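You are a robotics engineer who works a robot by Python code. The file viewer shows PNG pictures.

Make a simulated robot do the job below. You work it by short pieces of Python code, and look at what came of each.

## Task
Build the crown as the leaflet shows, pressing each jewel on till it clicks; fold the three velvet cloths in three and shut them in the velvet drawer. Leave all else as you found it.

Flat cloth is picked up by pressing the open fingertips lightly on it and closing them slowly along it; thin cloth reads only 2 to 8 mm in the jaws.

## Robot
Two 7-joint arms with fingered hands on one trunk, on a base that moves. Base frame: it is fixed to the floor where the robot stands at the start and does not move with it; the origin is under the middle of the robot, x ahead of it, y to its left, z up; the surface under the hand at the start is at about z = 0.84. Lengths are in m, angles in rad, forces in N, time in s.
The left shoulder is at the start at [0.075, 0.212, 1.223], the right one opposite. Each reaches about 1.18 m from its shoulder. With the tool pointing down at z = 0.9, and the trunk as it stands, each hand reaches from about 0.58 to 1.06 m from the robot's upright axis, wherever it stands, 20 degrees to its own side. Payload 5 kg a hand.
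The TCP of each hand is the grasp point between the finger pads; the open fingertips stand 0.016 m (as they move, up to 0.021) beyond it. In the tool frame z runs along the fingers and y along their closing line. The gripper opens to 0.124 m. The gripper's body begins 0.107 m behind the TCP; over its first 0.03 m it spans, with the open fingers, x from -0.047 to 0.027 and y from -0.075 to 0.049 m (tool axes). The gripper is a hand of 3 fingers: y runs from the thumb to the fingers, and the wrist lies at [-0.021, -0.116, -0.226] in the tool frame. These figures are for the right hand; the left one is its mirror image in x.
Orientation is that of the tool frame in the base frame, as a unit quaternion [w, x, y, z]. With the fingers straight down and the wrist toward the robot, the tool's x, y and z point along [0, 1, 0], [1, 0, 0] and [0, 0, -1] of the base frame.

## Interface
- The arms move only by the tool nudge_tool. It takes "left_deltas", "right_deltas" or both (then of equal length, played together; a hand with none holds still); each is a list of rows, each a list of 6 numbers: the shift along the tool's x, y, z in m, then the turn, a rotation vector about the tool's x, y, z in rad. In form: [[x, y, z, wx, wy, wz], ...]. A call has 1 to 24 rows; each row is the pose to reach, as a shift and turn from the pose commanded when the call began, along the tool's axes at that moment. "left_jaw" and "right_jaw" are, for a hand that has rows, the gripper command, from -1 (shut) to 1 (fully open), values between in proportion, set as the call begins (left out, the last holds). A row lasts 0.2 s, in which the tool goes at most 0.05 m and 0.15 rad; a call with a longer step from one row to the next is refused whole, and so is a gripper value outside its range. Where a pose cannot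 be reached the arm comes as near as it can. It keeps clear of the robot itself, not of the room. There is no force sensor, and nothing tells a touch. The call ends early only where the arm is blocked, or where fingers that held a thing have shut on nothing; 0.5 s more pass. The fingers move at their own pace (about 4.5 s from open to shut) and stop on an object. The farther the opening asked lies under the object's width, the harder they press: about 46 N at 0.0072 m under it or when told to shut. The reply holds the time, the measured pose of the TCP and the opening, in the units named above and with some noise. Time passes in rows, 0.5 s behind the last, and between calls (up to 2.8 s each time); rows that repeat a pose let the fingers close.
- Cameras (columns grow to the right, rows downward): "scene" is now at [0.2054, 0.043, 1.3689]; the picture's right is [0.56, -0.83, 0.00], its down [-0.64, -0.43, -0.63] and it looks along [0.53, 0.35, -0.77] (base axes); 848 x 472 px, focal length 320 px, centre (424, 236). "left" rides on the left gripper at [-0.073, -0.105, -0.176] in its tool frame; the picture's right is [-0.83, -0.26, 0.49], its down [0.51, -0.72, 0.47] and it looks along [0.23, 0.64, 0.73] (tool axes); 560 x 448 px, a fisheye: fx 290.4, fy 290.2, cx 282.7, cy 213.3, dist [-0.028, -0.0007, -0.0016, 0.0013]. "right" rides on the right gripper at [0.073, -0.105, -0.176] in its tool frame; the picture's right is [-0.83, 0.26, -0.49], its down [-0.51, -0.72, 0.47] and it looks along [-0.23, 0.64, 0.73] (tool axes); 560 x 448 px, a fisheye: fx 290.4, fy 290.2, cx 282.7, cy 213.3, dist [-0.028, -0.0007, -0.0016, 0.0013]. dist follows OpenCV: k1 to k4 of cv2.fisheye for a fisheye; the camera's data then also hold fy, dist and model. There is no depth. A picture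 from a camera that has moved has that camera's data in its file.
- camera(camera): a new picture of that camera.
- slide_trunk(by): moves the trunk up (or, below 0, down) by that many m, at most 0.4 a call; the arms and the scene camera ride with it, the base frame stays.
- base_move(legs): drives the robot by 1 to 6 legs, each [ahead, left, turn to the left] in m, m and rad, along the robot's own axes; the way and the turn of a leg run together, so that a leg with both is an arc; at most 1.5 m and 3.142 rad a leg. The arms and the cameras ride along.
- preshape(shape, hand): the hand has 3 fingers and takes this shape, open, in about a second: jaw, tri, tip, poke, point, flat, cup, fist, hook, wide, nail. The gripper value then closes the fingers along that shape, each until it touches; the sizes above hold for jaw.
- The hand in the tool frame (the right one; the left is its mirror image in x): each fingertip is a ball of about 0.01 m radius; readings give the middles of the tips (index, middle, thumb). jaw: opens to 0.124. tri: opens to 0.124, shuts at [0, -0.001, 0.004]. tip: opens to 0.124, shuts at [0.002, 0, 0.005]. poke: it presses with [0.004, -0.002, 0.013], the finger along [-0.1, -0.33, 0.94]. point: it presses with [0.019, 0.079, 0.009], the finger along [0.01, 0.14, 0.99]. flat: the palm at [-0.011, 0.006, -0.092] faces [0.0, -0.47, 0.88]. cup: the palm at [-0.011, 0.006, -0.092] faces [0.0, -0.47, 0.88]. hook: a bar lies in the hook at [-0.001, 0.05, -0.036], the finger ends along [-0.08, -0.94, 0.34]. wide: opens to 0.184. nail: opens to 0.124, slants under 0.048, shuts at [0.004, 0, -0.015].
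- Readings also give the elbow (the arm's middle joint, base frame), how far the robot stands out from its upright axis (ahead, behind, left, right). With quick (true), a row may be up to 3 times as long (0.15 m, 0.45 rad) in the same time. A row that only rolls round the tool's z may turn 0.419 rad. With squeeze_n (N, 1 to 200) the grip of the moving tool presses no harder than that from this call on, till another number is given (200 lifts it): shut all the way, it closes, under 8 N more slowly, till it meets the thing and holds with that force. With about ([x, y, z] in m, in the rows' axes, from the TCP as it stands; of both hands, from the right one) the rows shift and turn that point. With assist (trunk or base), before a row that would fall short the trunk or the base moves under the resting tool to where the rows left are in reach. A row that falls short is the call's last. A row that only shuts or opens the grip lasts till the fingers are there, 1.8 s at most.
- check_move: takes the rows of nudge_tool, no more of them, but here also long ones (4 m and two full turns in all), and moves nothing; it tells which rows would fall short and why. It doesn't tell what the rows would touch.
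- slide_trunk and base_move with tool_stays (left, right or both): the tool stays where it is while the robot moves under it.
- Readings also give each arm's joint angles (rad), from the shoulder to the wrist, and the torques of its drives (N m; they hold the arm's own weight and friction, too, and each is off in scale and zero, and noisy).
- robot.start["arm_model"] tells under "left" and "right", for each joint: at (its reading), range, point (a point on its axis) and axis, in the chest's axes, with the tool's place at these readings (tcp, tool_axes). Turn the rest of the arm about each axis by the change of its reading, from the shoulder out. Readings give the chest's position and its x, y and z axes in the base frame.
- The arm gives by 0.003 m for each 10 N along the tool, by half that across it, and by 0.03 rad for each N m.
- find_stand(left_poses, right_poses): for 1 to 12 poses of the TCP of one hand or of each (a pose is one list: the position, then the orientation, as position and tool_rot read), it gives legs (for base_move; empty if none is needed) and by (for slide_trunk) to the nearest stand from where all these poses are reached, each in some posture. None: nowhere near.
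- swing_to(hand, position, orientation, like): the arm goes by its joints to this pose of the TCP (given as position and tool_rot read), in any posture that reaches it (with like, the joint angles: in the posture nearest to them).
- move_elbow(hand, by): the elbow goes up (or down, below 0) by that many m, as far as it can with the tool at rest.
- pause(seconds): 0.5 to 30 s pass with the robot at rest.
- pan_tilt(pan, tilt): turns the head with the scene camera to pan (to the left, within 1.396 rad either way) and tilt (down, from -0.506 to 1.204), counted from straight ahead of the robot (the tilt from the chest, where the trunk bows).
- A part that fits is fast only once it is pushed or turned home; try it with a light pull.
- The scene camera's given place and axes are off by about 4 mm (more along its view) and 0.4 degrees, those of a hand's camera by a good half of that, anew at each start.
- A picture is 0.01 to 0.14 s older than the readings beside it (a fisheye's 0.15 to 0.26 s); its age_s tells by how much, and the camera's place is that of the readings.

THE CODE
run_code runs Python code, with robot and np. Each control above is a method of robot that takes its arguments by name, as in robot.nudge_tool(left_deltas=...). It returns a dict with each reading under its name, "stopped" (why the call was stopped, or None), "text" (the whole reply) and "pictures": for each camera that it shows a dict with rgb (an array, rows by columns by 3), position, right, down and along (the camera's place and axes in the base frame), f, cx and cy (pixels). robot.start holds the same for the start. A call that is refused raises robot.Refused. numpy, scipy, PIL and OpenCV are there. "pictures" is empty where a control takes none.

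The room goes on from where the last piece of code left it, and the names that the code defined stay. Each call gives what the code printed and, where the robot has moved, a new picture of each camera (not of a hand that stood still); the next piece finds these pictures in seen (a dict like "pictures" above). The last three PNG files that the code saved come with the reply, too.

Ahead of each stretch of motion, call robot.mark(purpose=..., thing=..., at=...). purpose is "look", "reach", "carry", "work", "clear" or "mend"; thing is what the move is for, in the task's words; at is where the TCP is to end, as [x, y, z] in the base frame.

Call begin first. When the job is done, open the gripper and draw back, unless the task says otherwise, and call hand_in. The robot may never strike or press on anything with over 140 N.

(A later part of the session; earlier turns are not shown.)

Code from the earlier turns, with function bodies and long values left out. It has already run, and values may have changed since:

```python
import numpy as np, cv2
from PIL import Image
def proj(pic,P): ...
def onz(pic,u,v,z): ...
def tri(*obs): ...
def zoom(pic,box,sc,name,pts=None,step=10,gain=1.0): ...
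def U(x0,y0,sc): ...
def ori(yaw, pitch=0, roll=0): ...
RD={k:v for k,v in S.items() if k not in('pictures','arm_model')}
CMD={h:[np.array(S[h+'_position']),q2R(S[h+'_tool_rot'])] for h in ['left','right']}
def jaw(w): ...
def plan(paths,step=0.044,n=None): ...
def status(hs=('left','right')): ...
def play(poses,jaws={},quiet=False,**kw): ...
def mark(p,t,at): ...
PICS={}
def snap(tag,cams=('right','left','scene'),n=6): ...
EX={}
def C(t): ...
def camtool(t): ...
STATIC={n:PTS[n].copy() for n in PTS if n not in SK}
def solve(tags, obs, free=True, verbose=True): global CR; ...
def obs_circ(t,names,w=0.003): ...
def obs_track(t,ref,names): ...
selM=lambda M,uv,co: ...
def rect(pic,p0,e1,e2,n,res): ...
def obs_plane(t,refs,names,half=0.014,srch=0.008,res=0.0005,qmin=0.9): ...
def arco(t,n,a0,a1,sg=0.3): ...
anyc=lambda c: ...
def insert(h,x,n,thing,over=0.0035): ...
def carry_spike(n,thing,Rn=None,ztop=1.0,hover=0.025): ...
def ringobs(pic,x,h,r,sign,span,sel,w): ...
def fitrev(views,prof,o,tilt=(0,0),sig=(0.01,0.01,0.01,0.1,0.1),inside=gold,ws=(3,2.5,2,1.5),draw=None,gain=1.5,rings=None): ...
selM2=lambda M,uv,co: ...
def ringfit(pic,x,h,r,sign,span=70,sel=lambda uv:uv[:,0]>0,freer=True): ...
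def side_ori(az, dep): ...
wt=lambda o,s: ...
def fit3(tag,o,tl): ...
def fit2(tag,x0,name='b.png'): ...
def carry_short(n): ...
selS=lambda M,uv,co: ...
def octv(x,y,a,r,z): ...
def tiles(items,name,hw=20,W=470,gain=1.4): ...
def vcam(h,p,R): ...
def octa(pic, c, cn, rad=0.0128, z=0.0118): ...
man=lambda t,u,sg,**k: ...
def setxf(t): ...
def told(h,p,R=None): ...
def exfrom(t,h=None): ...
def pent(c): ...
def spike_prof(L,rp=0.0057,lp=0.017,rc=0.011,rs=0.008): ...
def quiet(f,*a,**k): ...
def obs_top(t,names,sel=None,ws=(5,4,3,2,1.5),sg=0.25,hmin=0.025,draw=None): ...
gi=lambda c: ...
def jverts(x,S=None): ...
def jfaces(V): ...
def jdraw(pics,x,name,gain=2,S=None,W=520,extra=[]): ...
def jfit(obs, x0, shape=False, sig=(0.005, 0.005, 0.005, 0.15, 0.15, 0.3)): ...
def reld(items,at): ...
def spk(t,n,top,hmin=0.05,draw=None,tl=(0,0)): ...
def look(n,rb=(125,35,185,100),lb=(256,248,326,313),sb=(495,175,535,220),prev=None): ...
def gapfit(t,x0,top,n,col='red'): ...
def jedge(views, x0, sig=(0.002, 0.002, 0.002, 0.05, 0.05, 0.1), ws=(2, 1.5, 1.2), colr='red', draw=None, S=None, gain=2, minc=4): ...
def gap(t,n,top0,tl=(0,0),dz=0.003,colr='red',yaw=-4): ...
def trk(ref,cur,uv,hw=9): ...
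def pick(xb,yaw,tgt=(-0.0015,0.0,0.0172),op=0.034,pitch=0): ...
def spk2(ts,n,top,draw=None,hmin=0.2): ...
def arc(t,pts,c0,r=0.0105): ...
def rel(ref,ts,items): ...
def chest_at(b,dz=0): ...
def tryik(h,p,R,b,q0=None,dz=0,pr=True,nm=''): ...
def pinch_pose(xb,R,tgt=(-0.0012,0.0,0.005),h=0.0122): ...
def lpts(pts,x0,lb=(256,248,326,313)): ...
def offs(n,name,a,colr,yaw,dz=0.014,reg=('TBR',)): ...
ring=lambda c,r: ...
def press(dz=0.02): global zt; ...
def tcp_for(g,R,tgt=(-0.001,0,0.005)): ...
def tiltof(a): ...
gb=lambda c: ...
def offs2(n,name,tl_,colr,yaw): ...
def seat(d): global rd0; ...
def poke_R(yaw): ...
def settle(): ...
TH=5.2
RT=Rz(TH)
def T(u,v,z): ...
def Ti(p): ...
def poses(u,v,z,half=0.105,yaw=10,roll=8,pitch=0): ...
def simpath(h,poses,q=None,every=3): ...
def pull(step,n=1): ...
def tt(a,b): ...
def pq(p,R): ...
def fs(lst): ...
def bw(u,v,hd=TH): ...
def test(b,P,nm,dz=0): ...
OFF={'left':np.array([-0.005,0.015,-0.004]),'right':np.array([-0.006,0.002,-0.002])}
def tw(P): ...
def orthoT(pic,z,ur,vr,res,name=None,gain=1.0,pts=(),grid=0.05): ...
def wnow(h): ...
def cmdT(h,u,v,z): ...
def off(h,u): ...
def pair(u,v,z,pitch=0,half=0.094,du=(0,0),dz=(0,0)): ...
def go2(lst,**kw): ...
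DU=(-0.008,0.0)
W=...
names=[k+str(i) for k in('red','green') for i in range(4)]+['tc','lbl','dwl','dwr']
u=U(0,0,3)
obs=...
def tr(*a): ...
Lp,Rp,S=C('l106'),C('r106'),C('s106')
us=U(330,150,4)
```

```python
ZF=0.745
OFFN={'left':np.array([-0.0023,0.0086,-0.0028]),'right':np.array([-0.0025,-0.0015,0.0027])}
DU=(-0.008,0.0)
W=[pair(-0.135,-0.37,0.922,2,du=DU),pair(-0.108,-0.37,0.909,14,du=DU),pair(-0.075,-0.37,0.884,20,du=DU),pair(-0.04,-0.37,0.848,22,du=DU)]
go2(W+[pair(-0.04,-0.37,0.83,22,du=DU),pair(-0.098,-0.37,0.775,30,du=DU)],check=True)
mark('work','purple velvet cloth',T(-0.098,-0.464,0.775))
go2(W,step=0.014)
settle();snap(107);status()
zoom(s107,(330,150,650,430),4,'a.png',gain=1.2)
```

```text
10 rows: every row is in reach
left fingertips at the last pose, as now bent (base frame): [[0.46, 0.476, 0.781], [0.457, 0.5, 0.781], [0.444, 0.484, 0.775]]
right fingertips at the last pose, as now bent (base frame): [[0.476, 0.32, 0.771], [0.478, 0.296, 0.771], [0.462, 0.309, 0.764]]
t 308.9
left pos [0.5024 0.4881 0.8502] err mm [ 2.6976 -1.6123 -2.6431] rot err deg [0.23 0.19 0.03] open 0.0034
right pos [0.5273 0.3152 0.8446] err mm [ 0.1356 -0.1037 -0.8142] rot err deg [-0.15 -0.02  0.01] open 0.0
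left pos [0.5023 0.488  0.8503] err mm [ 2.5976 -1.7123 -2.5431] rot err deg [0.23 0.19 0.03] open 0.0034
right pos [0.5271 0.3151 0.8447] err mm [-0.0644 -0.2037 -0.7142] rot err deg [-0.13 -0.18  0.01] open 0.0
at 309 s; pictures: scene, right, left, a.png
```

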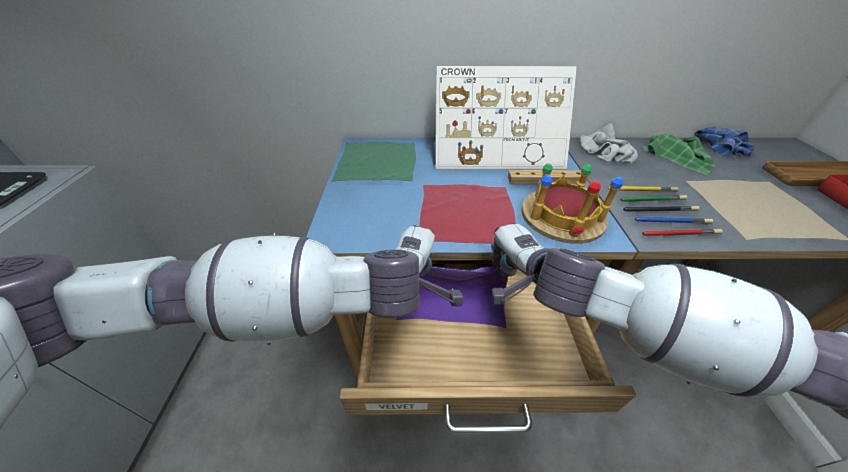

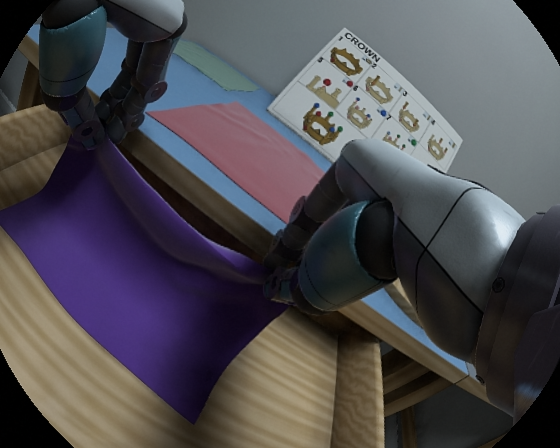

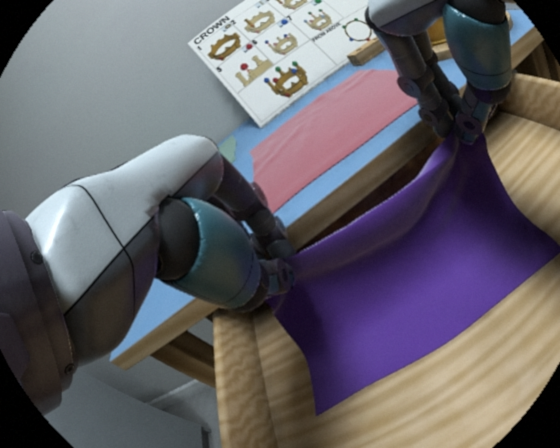

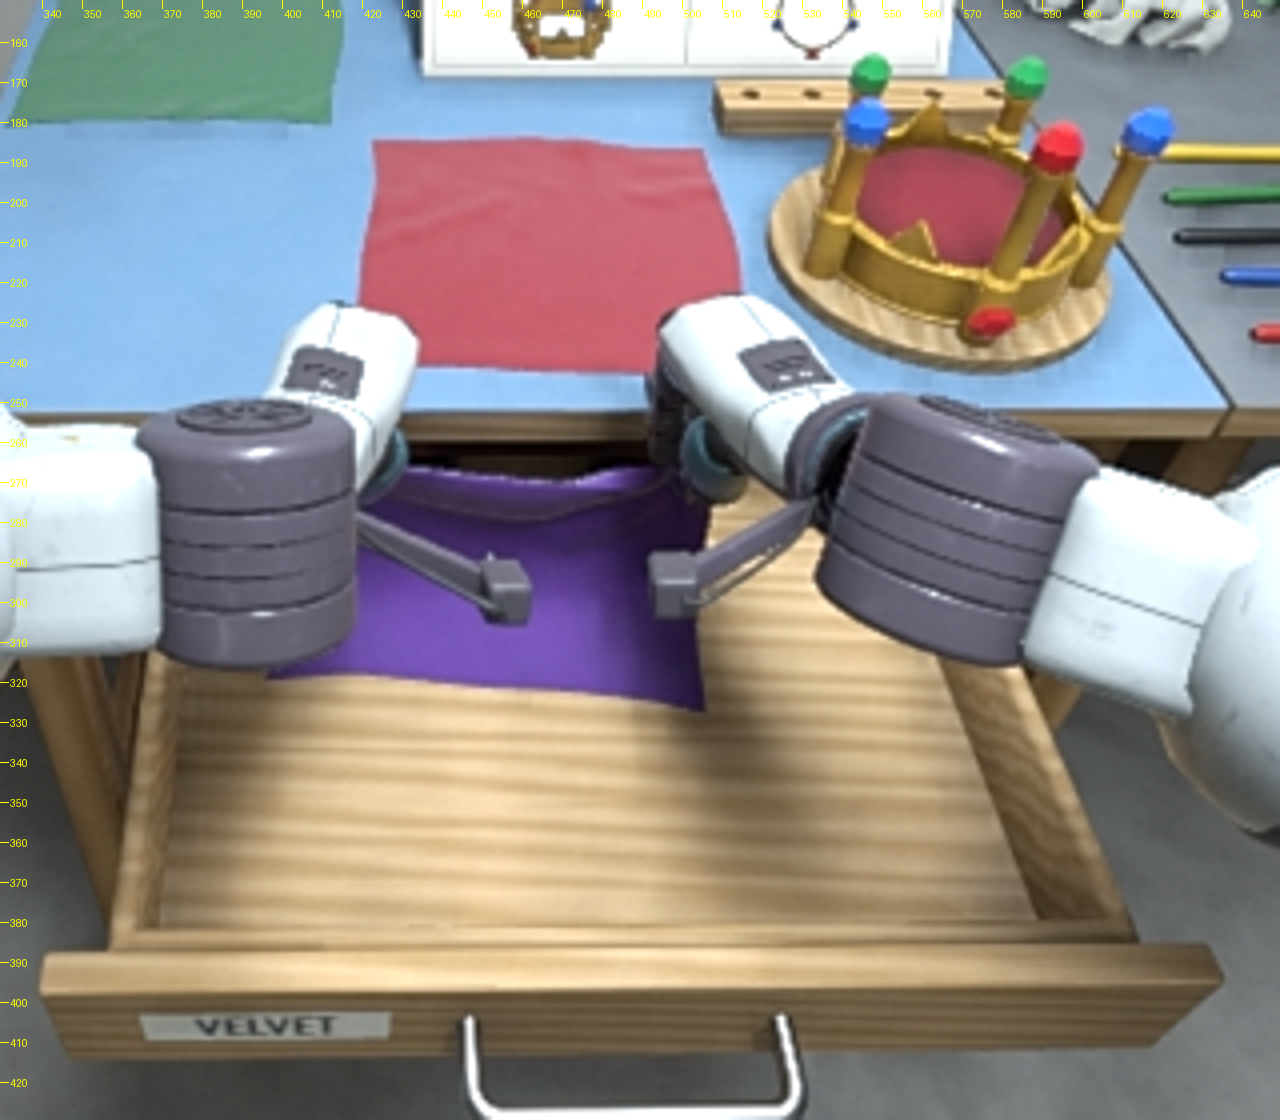

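```python
EX['s107']=EX['s95'].copy(); setxf('l106');setxf('r106');exfrom('l107');exfrom('r107')
def tipsT(tag): return [Ti(camtool(c+str(tag))[0]+camtool(c+str(tag))[1]@np.array(f)) for c,h in (('r','right'),('l','left')) for f in RD[h+'_fingertips']]
def tri3(tag,z=ZF+0.002,ur=(-0.3,0.06),vr=(-0.56,-0.18),res=0.00065,name='a.png'):
    tips=tipsT(tag);print(np.round(tips,3).tolist())
    ims=[orthoT(C(c+str(tag)),z,ur,vr,res,gain=g,pts=tips) for c,g in (('l',1.5),('r',1.6),('s',1.2))]
    Image.fromarray(np.hstack([np.array(i) for i in ims])).save(name)
tri3(107)
us=U(330,150,4);S=C('s107')
print([Ti(onz(S,*us(*p),ZF+0.002)).round(4).tolist() for p in ((265,679),(380,674),(480,685),(600,695),(706,713))])
print(Ti(onz(C('l107'),316,416,ZF+0.002)).round(4),Ti(onz(C('r107'),194,424,ZF+0.002)).round(4))
```

```text
[[-0.032, -0.457, 0.844], [-0.031, -0.481, 0.845], [-0.047, -0.467, 0.839], [-0.032, -0.289, 0.847], [-0.033, -0.263, 0.847], [-0.048, -0.278, 0.844]]
[[-0.121, -0.2242, 0.747], [-0.118, -0.2901, 0.747], [-0.1255, -0.3471, 0.747], [-0.1323, -0.4148, 0.747], [-0.1441, -0.4728, 0.747]]
[-0.1199 -0.2267  0.747 ] [-0.1414 -0.4748  0.747 ]
at 309 s; pictures: a.png
```

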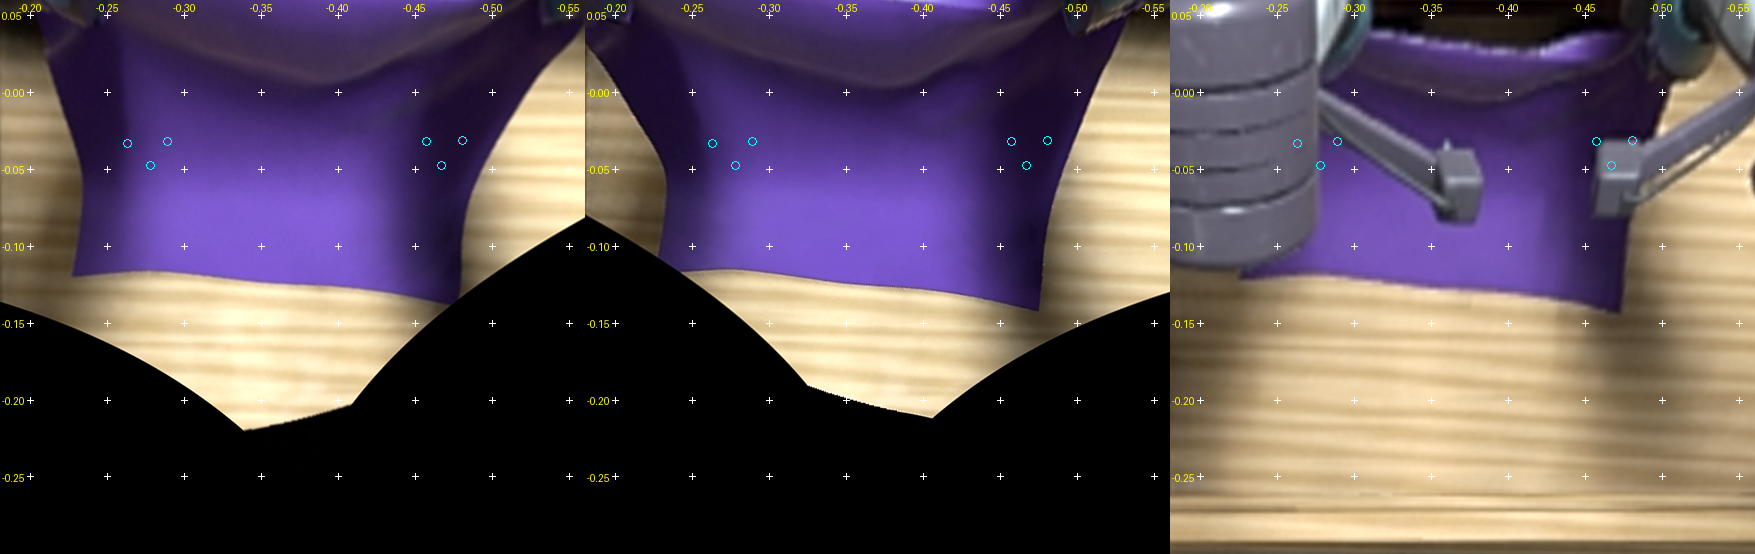

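```python
W=[pair(-0.035,-0.365,0.870,22,du=DU,dz=(-0.003,0.003)),pair(-0.034,-0.363,0.874,22,du=DU,dz=(-0.003,0.003))]
W2=[pair(-0.037,-0.36,0.85,24,du=DU),pair(-0.04,-0.358,0.829,26,du=DU)]
p1=plan({h:[P[h] for P in W] for h in OFF},0.011,None)
keep={h:list(CMD[h]) for h in OFF}
for h in OFF: CMD[h]=[np.array(p1[h][-1][0]),p1[h][-1][1]]
p2=plan({h:[P[h] for P in W2] for h in OFF},0.012,None)
for h in OFF: CMD[h]=keep[h]
play({h:p1[h]+p2[h] for h in OFF})
settle();snap(108);EX['s108']=EX['s95'].copy();exfrom('l108');exfrom('r108')
tri3(108)
```

```text
t 312.0
left pos [0.502  0.5004 0.831 ] err mm [ 3.3851 -1.2629 -2.8431] rot err deg [0.01 0.03 0.12] open 0.0034
right pos [0.5262 0.327  0.826 ] err mm [ 0.1232 -0.2543 -0.4142] rot err deg [-0.29  0.07 -0.09] open 0.0
[[-0.032, -0.445, 0.826], [-0.031, -0.469, 0.827], [-0.047, -0.455, 0.82], [-0.032, -0.277, 0.829], [-0.033, -0.251, 0.829], [-0.047, -0.266, 0.824]]
at 313 s; pictures: scene, right, left, a.png
```

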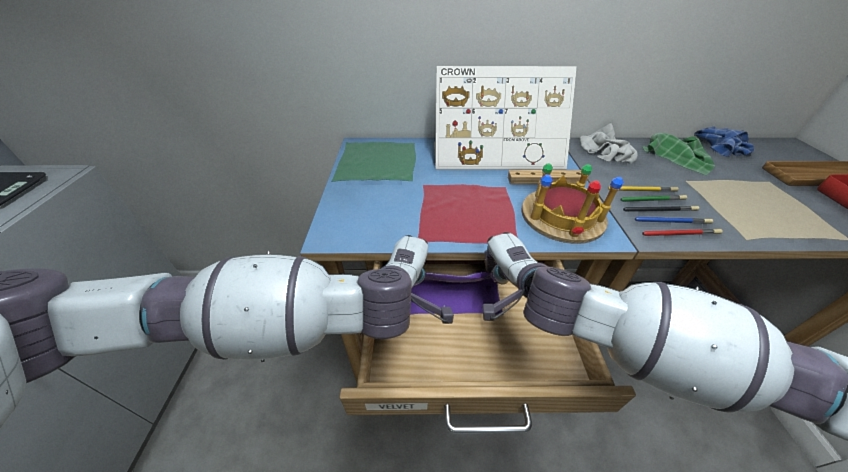

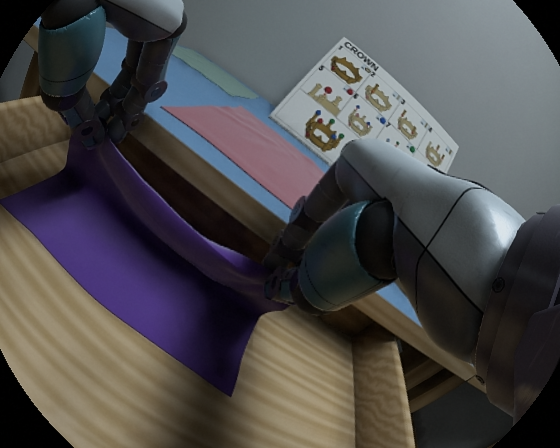

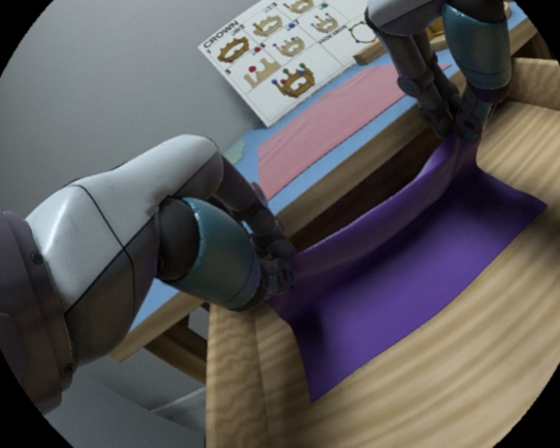

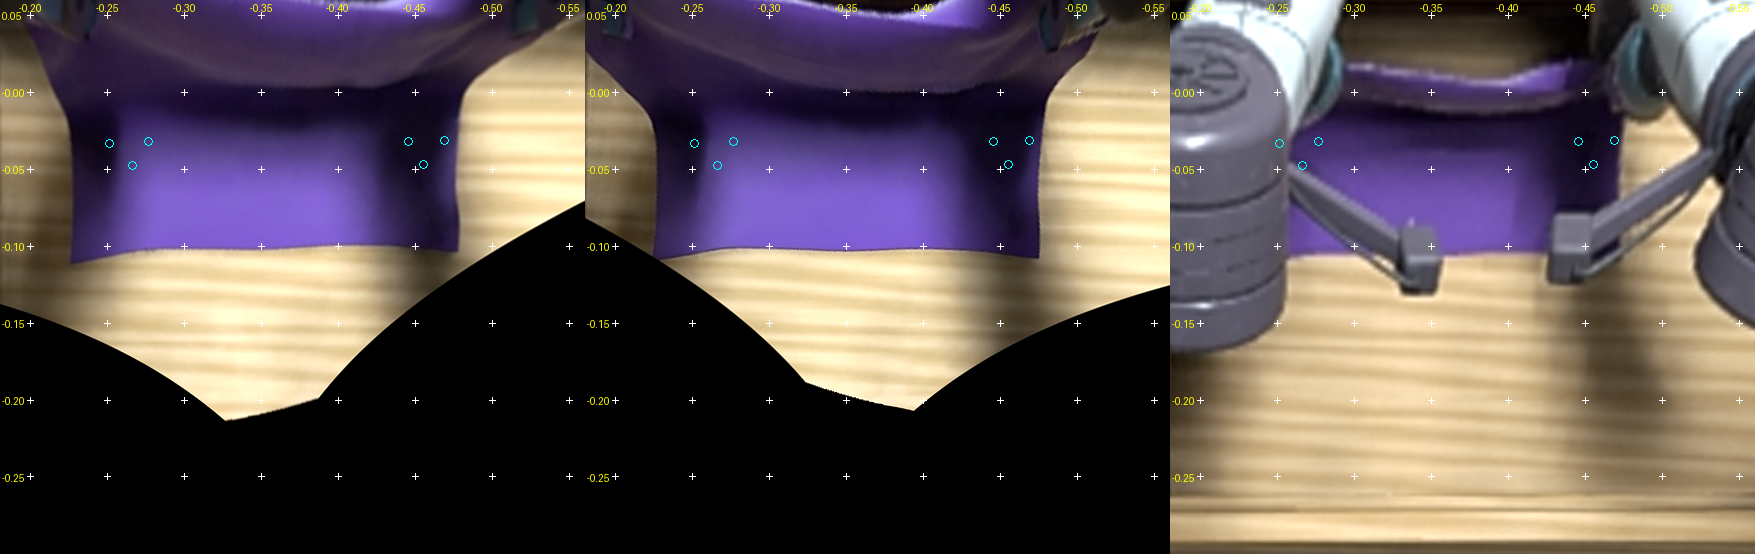

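```python
W=[pair(-0.06,-0.355,0.817,27,du=DU),pair(-0.08,-0.353,0.798,29,du=DU),pair(-0.095,-0.352,0.778,30,du=DU)]
go2(W,step=0.011)
settle();snap(109);EX['s109']=EX['s95'].copy();exfrom('l109');exfrom('r109')
print(RD['left_elbow'],RD['right_elbow'])
tri3(109)
```

```text
t 315.1
left pos [0.4453 0.5027 0.7803] err mm [ 2.8631 -1.5143 -2.5262] rot err deg [0.13 0.16 0.19] open 0.0034
right pos [0.4705 0.3287 0.7751] err mm [ 0.3088  0.0699 -0.2694] rot err deg [-0.17 -0.09 -0.13] open 0.0
[0.1629, 0.9532, 1.0069] [0.0988, -0.1301, 0.988]
[[-0.087, -0.439, 0.776], [-0.086, -0.462, 0.777], [-0.102, -0.449, 0.769], [-0.089, -0.271, 0.78], [-0.091, -0.245, 0.78], [-0.104, -0.26, 0.774]]
at 316 s; pictures: scene, right, left, a.png
```

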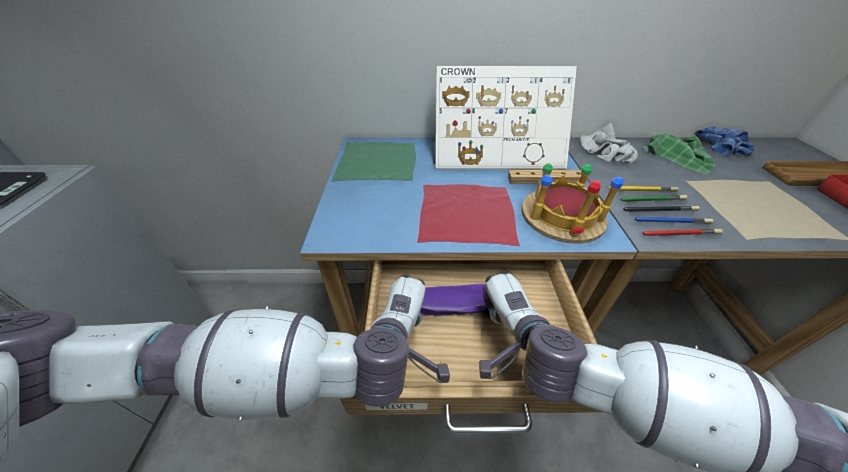

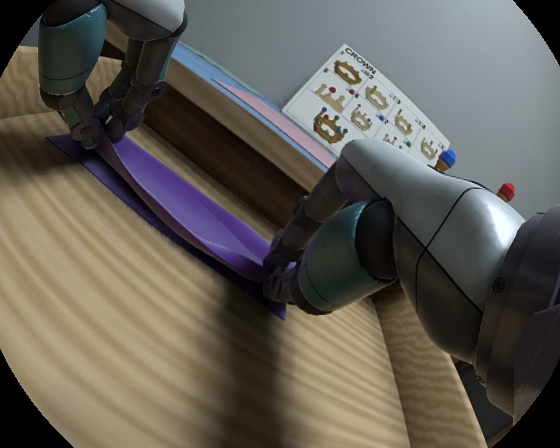

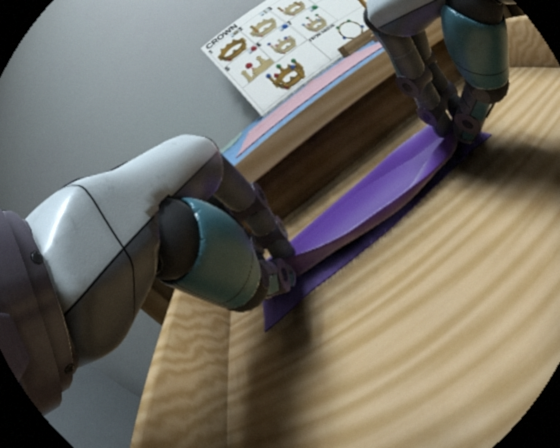

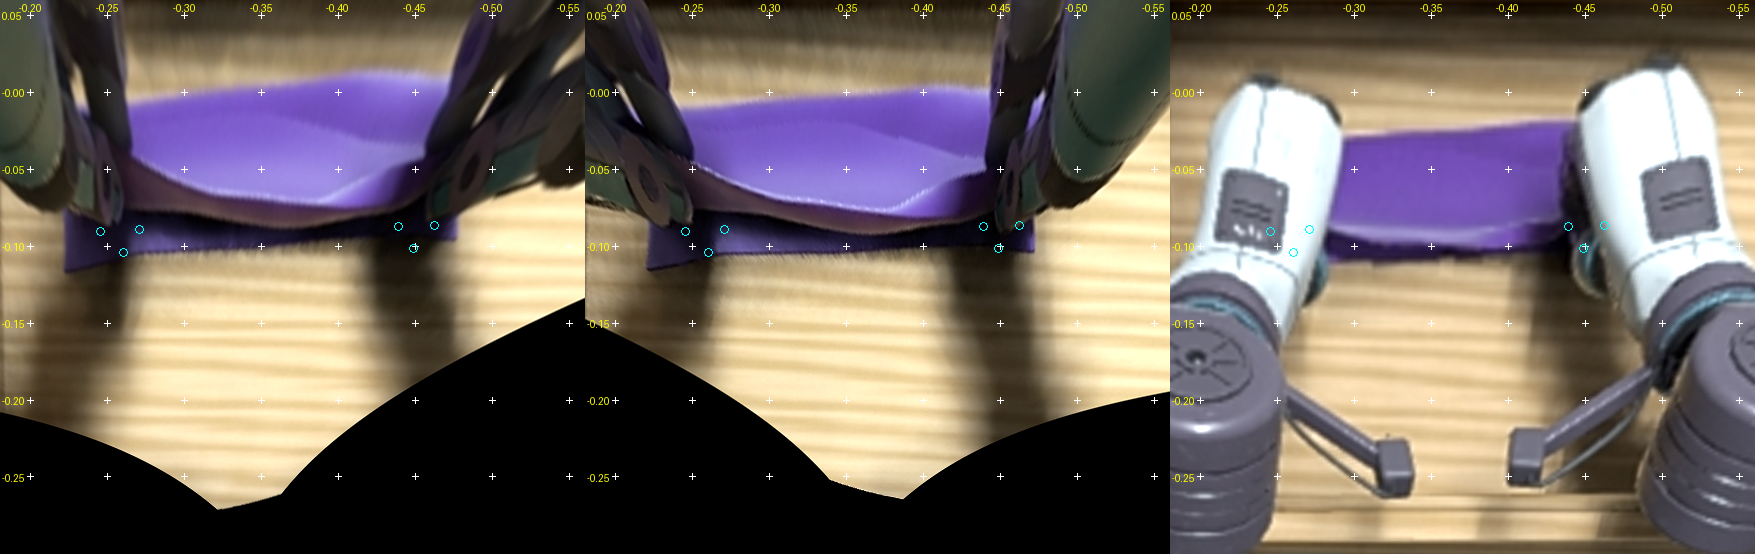

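```python
go2([pair(-0.100,-0.352,0.776,28,du=(DU[0]-0.003,0.002),dz=(-0.002,0.001))],n=1,quiet=True)
mark('clear','purple velvet cloth',T(-0.115,-0.446,0.84))
P=[pair(-0.100-a,-0.352,0.776+b,28-c,du=(DU[0]-0.003,0.002),dz=(-0.002,0.001)) for a,b,c in ((0,0.001,0),(0,0.002,0),(0.001,0.005,0),(0.003,0.012,1),(0.006,0.024,3),(0.009,0.04,6),(0.01,0.06,10))]
play({h:[p[h] for p in P] for h in OFF},{'left':jaw(0.052),'right':jaw(0.052)})
settle();snap(110);EX['s110']=EX['s95'].copy();exfrom('l110');exfrom('r110')
tri3(110,z=ZF+0.006)
```

```text
t 318.2
left pos [0.4274 0.5022 0.8358] err mm [ 3.1237 -0.8086 -3.0216] rot err deg [ 0.3   0.16 -0.18] open 0.0524
right pos [0.4575 0.3283 0.8338] err mm [ 0.4103  0.7431 -0.5571] rot err deg [-0.02  0.02  0.12] open 0.0524
[[-0.073, -0.433, 0.84], [-0.07, -0.458, 0.843], [-0.141, -0.452, 0.821], [-0.087, -0.272, 0.837], [-0.084, -0.249, 0.838], [-0.156, -0.253, 0.818]]
at 319 s; pictures: scene, right, left, a.png
```

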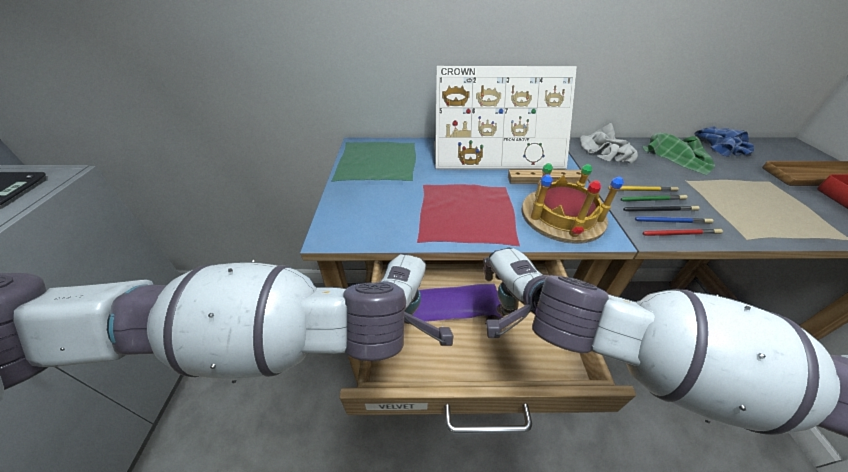

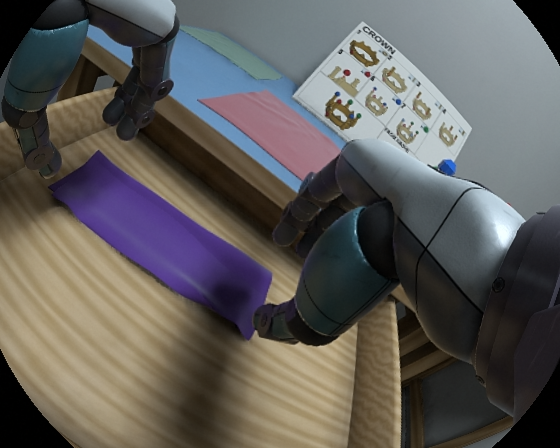

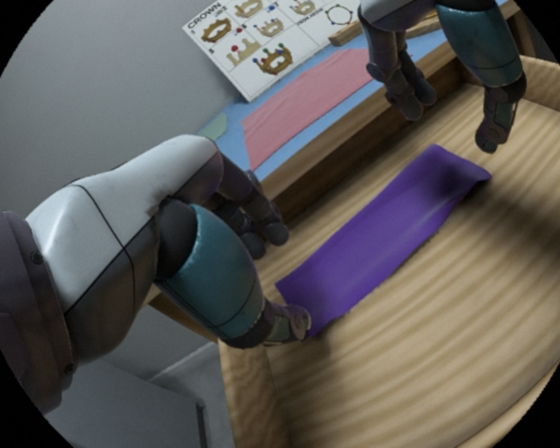

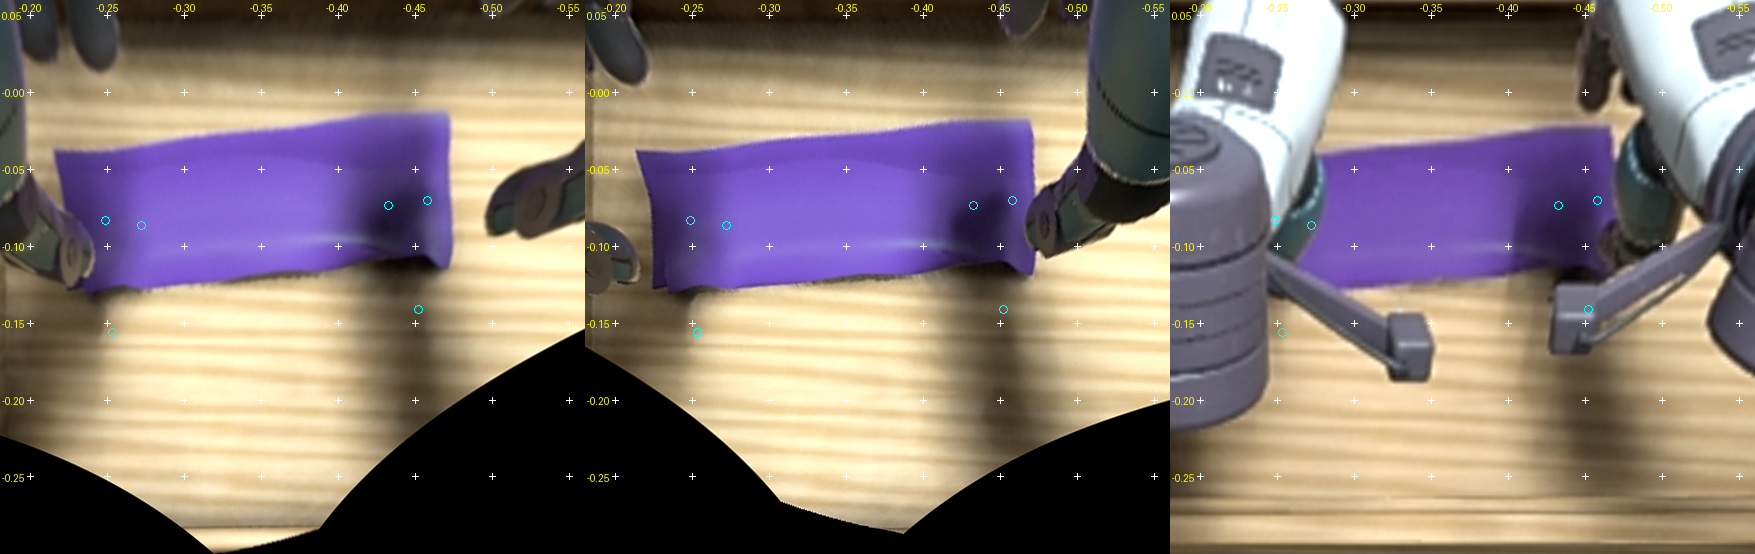

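```python
zoom(r110,(30,130,300,360),5,'a.png',gain=2.0)
zoom(l110,(260,120,510,350),5,'b.png',gain=1.8)
I=orthoT(C('r110'),ZF+0.008,(-0.15,0.0),(-0.5,-0.2),0.0002,gain=1.0)
a=np.array(I).astype(float); g=a[...,2]; Image.fromarray(np.clip((g-70)*2.6,0,255).astype(np.uint8)).save('c.png')
```

```text
at 319 s; pictures: a.png, b.png, c.png
```

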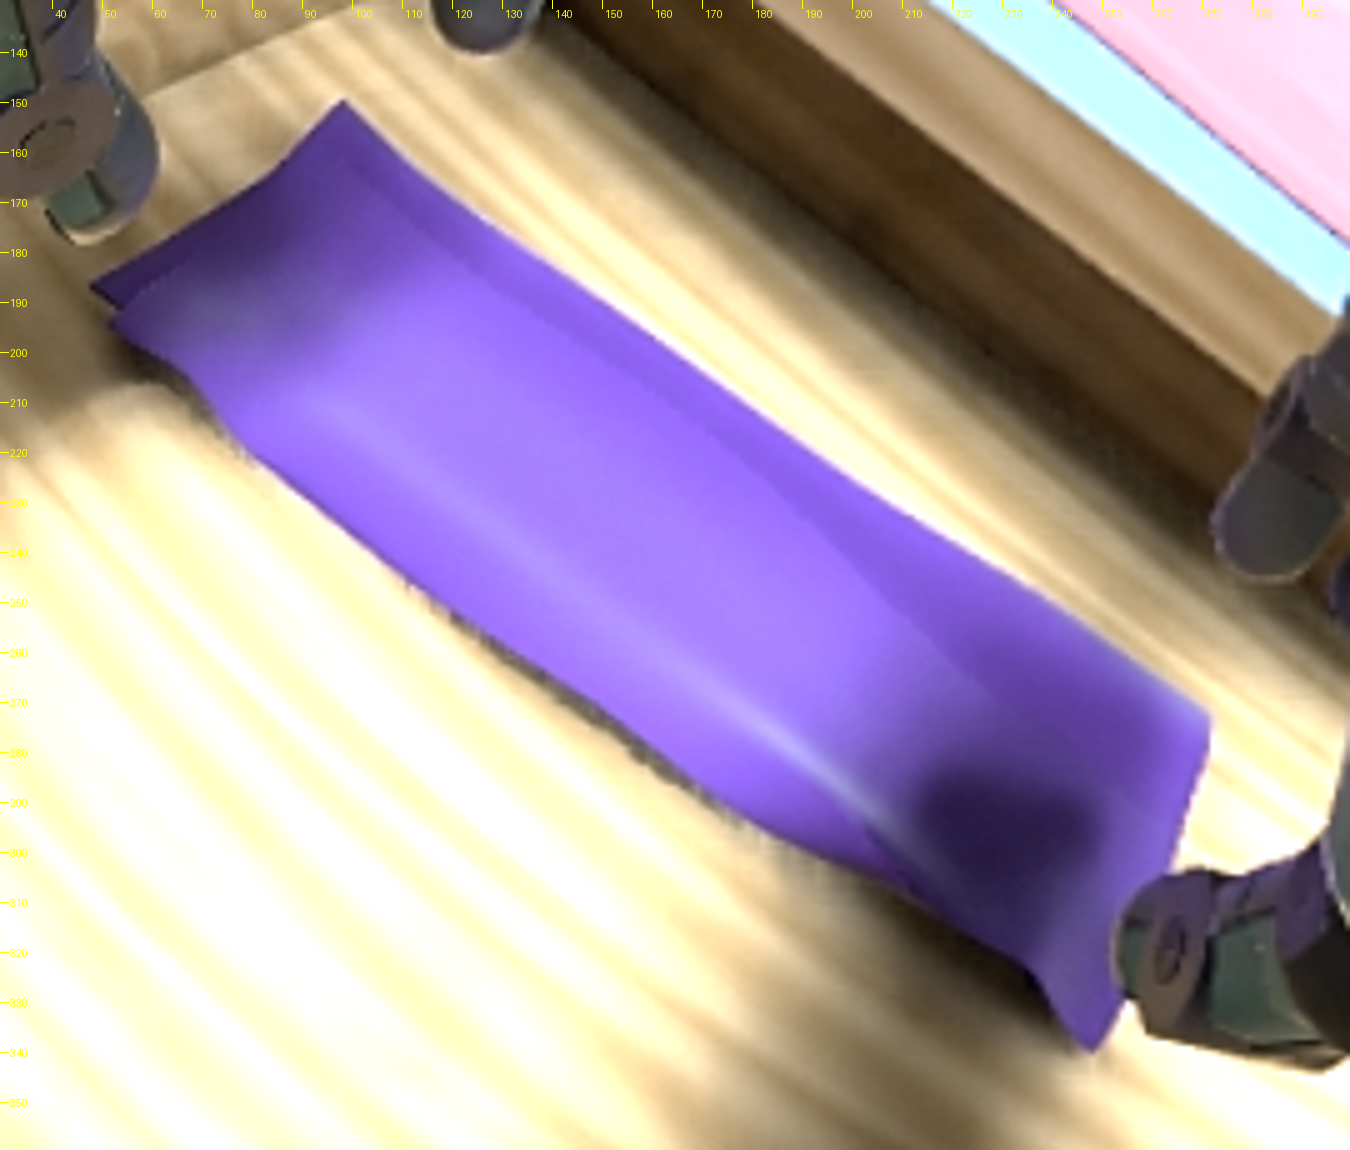

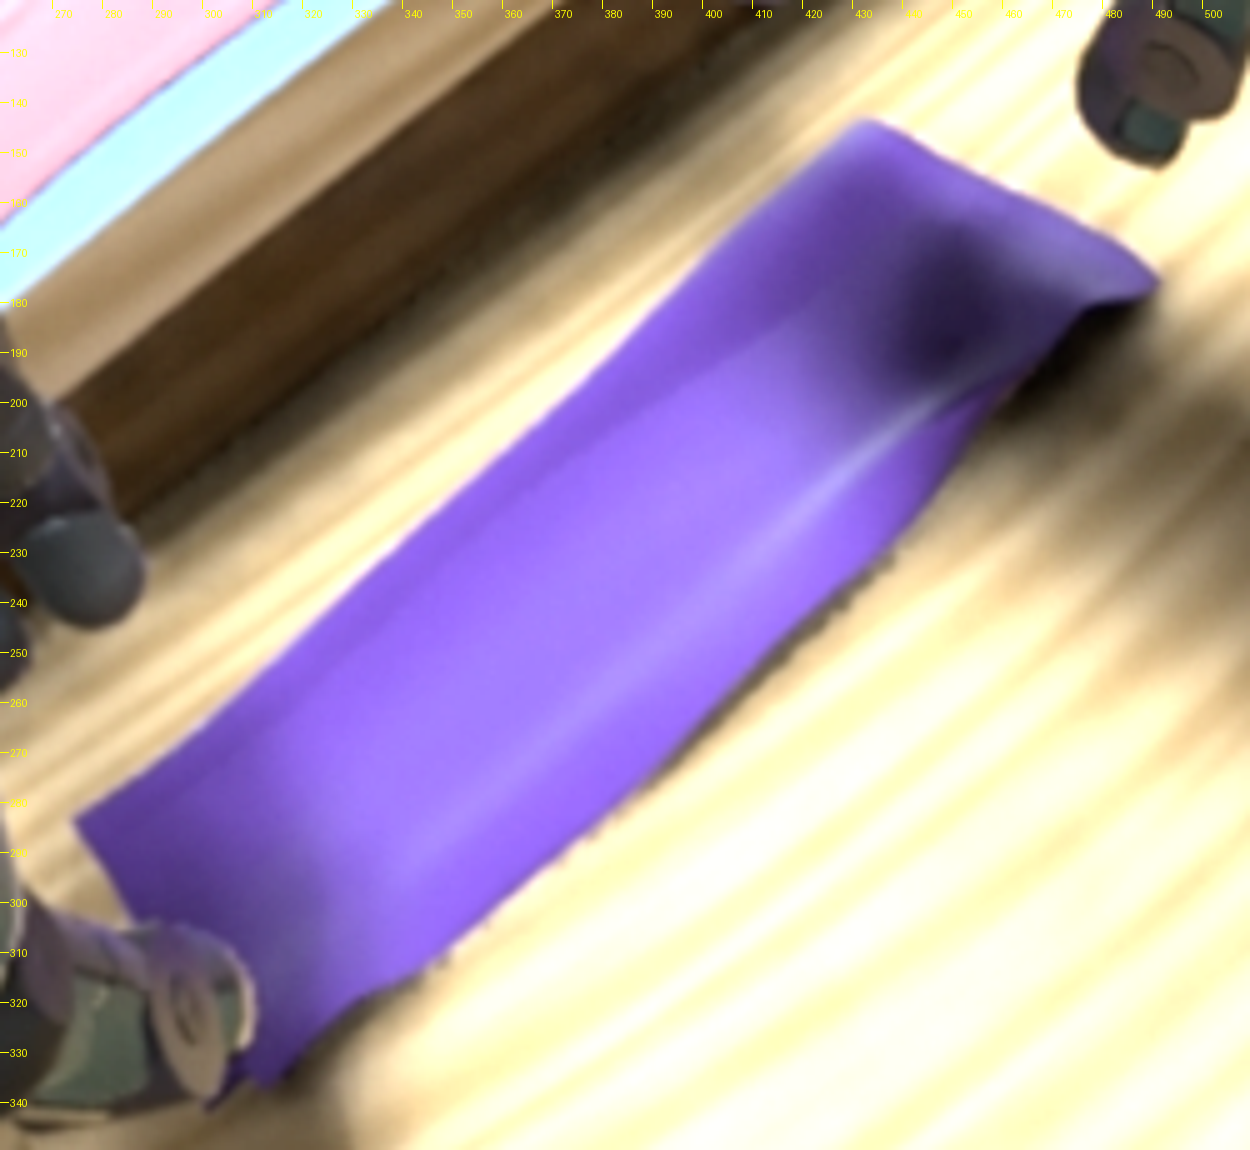

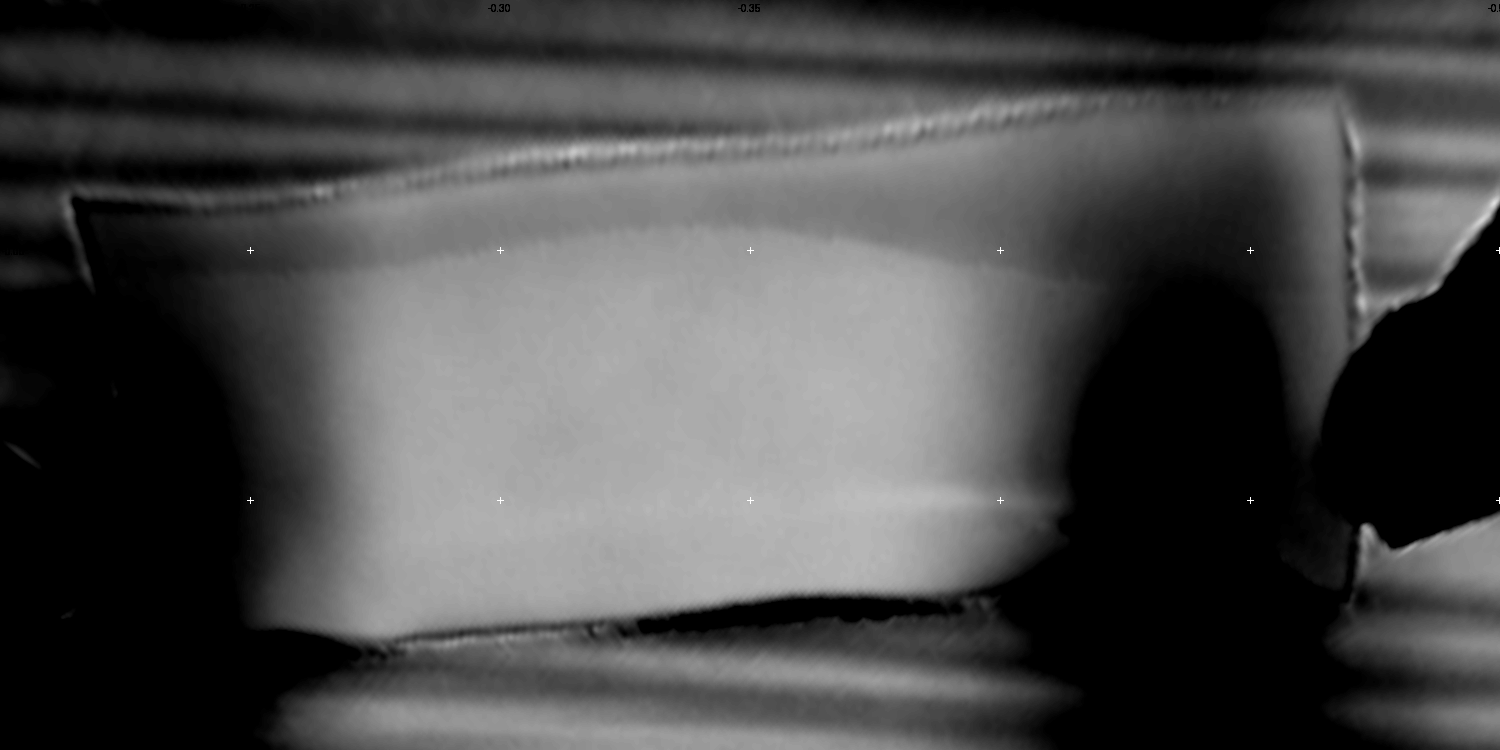

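```python
RH0={'left':ori(TH-14,-0.2),'right':ori(TH+3,-0.4)}
OFFF={'left':np.array([-0.007,0.018,-0.003]),'right':np.array([-0.006,0.0,0.002])}
DU=(0.005,-0.003)
W=[pair(-0.09,-0.365,0.885,12),pair(0.0,-0.39,0.92,4),pair(0.110,-0.400,0.908,0,half=0.092,du=DU)]
mark('reach','red velvet cloth',T(0.107,-0.492,0.862))
go2(W,check=True)
ps=plan({h:[P[h] for P in W] for h in OFF},0.035,None); simpath('right',ps['right'],every=3);
go2(W,step=0.035)
print(RD['left_elbow'],RD['right_elbow'])
settle();snap(111);EX['s111']=EX['s95'].copy();exfrom('l111');exfrom('r111')
names=[k+str(i) for k in('red','green') for i in range(4)]+['tc','lbl','h1','h2']
for t,nm in (('l111','a.png'),('r111','b.png')):
    P=C(t); pts=[proj(P,STATIC[n]) for n in names]
    zoom(PICS[t],(0,0,560,448),3,nm,pts=pts,step=20,gain=1.4)
```

```text
8 rows: every row is in reach
left fingertips at the last pose, as now bent (base frame): [[0.704, 0.454, 0.905], [0.706, 0.478, 0.905], [0.633, 0.474, 0.906]]
right fingertips at the last pose, as now bent (base frame): [[0.712, 0.314, 0.901], [0.715, 0.29, 0.901], [0.641, 0.295, 0.902]]
0 [ 1.29  1.02 -1.18  2.29  0.24 -1.22  1.2 ] 0.0 0.0 elbow [ 0.13 -0.14  1.04]
3 [ 1.46  0.98 -1.1   2.15  0.61 -1.3   1.06] 0.0 0.0 elbow [ 0.17 -0.12  1.07]
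6 [ 1.56  0.86 -1.09  1.86  0.77 -1.28  0.87] 0.0 0.0 elbow [ 0.22 -0.08  1.08]
9 [ 1.61  0.76 -1.1   1.63  0.83 -1.24  0.75] 0.0 0.0 elbow [ 0.25 -0.04  1.07]
t 321.1
left pos [0.6695 0.4676 0.9094] err mm [ 3.0747 -1.6228 -3.5568] rot err deg [ 0.18  0.44 -0.12] open 0.0524
right pos [0.678  0.3011 0.9048] err mm [ 0.6059  0.5531 -1.0486] rot err deg [-0.21 -0.01  0.08] open 0.0524
[0.283, 0.8519, 1.13] [0.2551, -0.0439, 1.076]
at 322 s; pictures: scene, right, left, a.png, b.png
```

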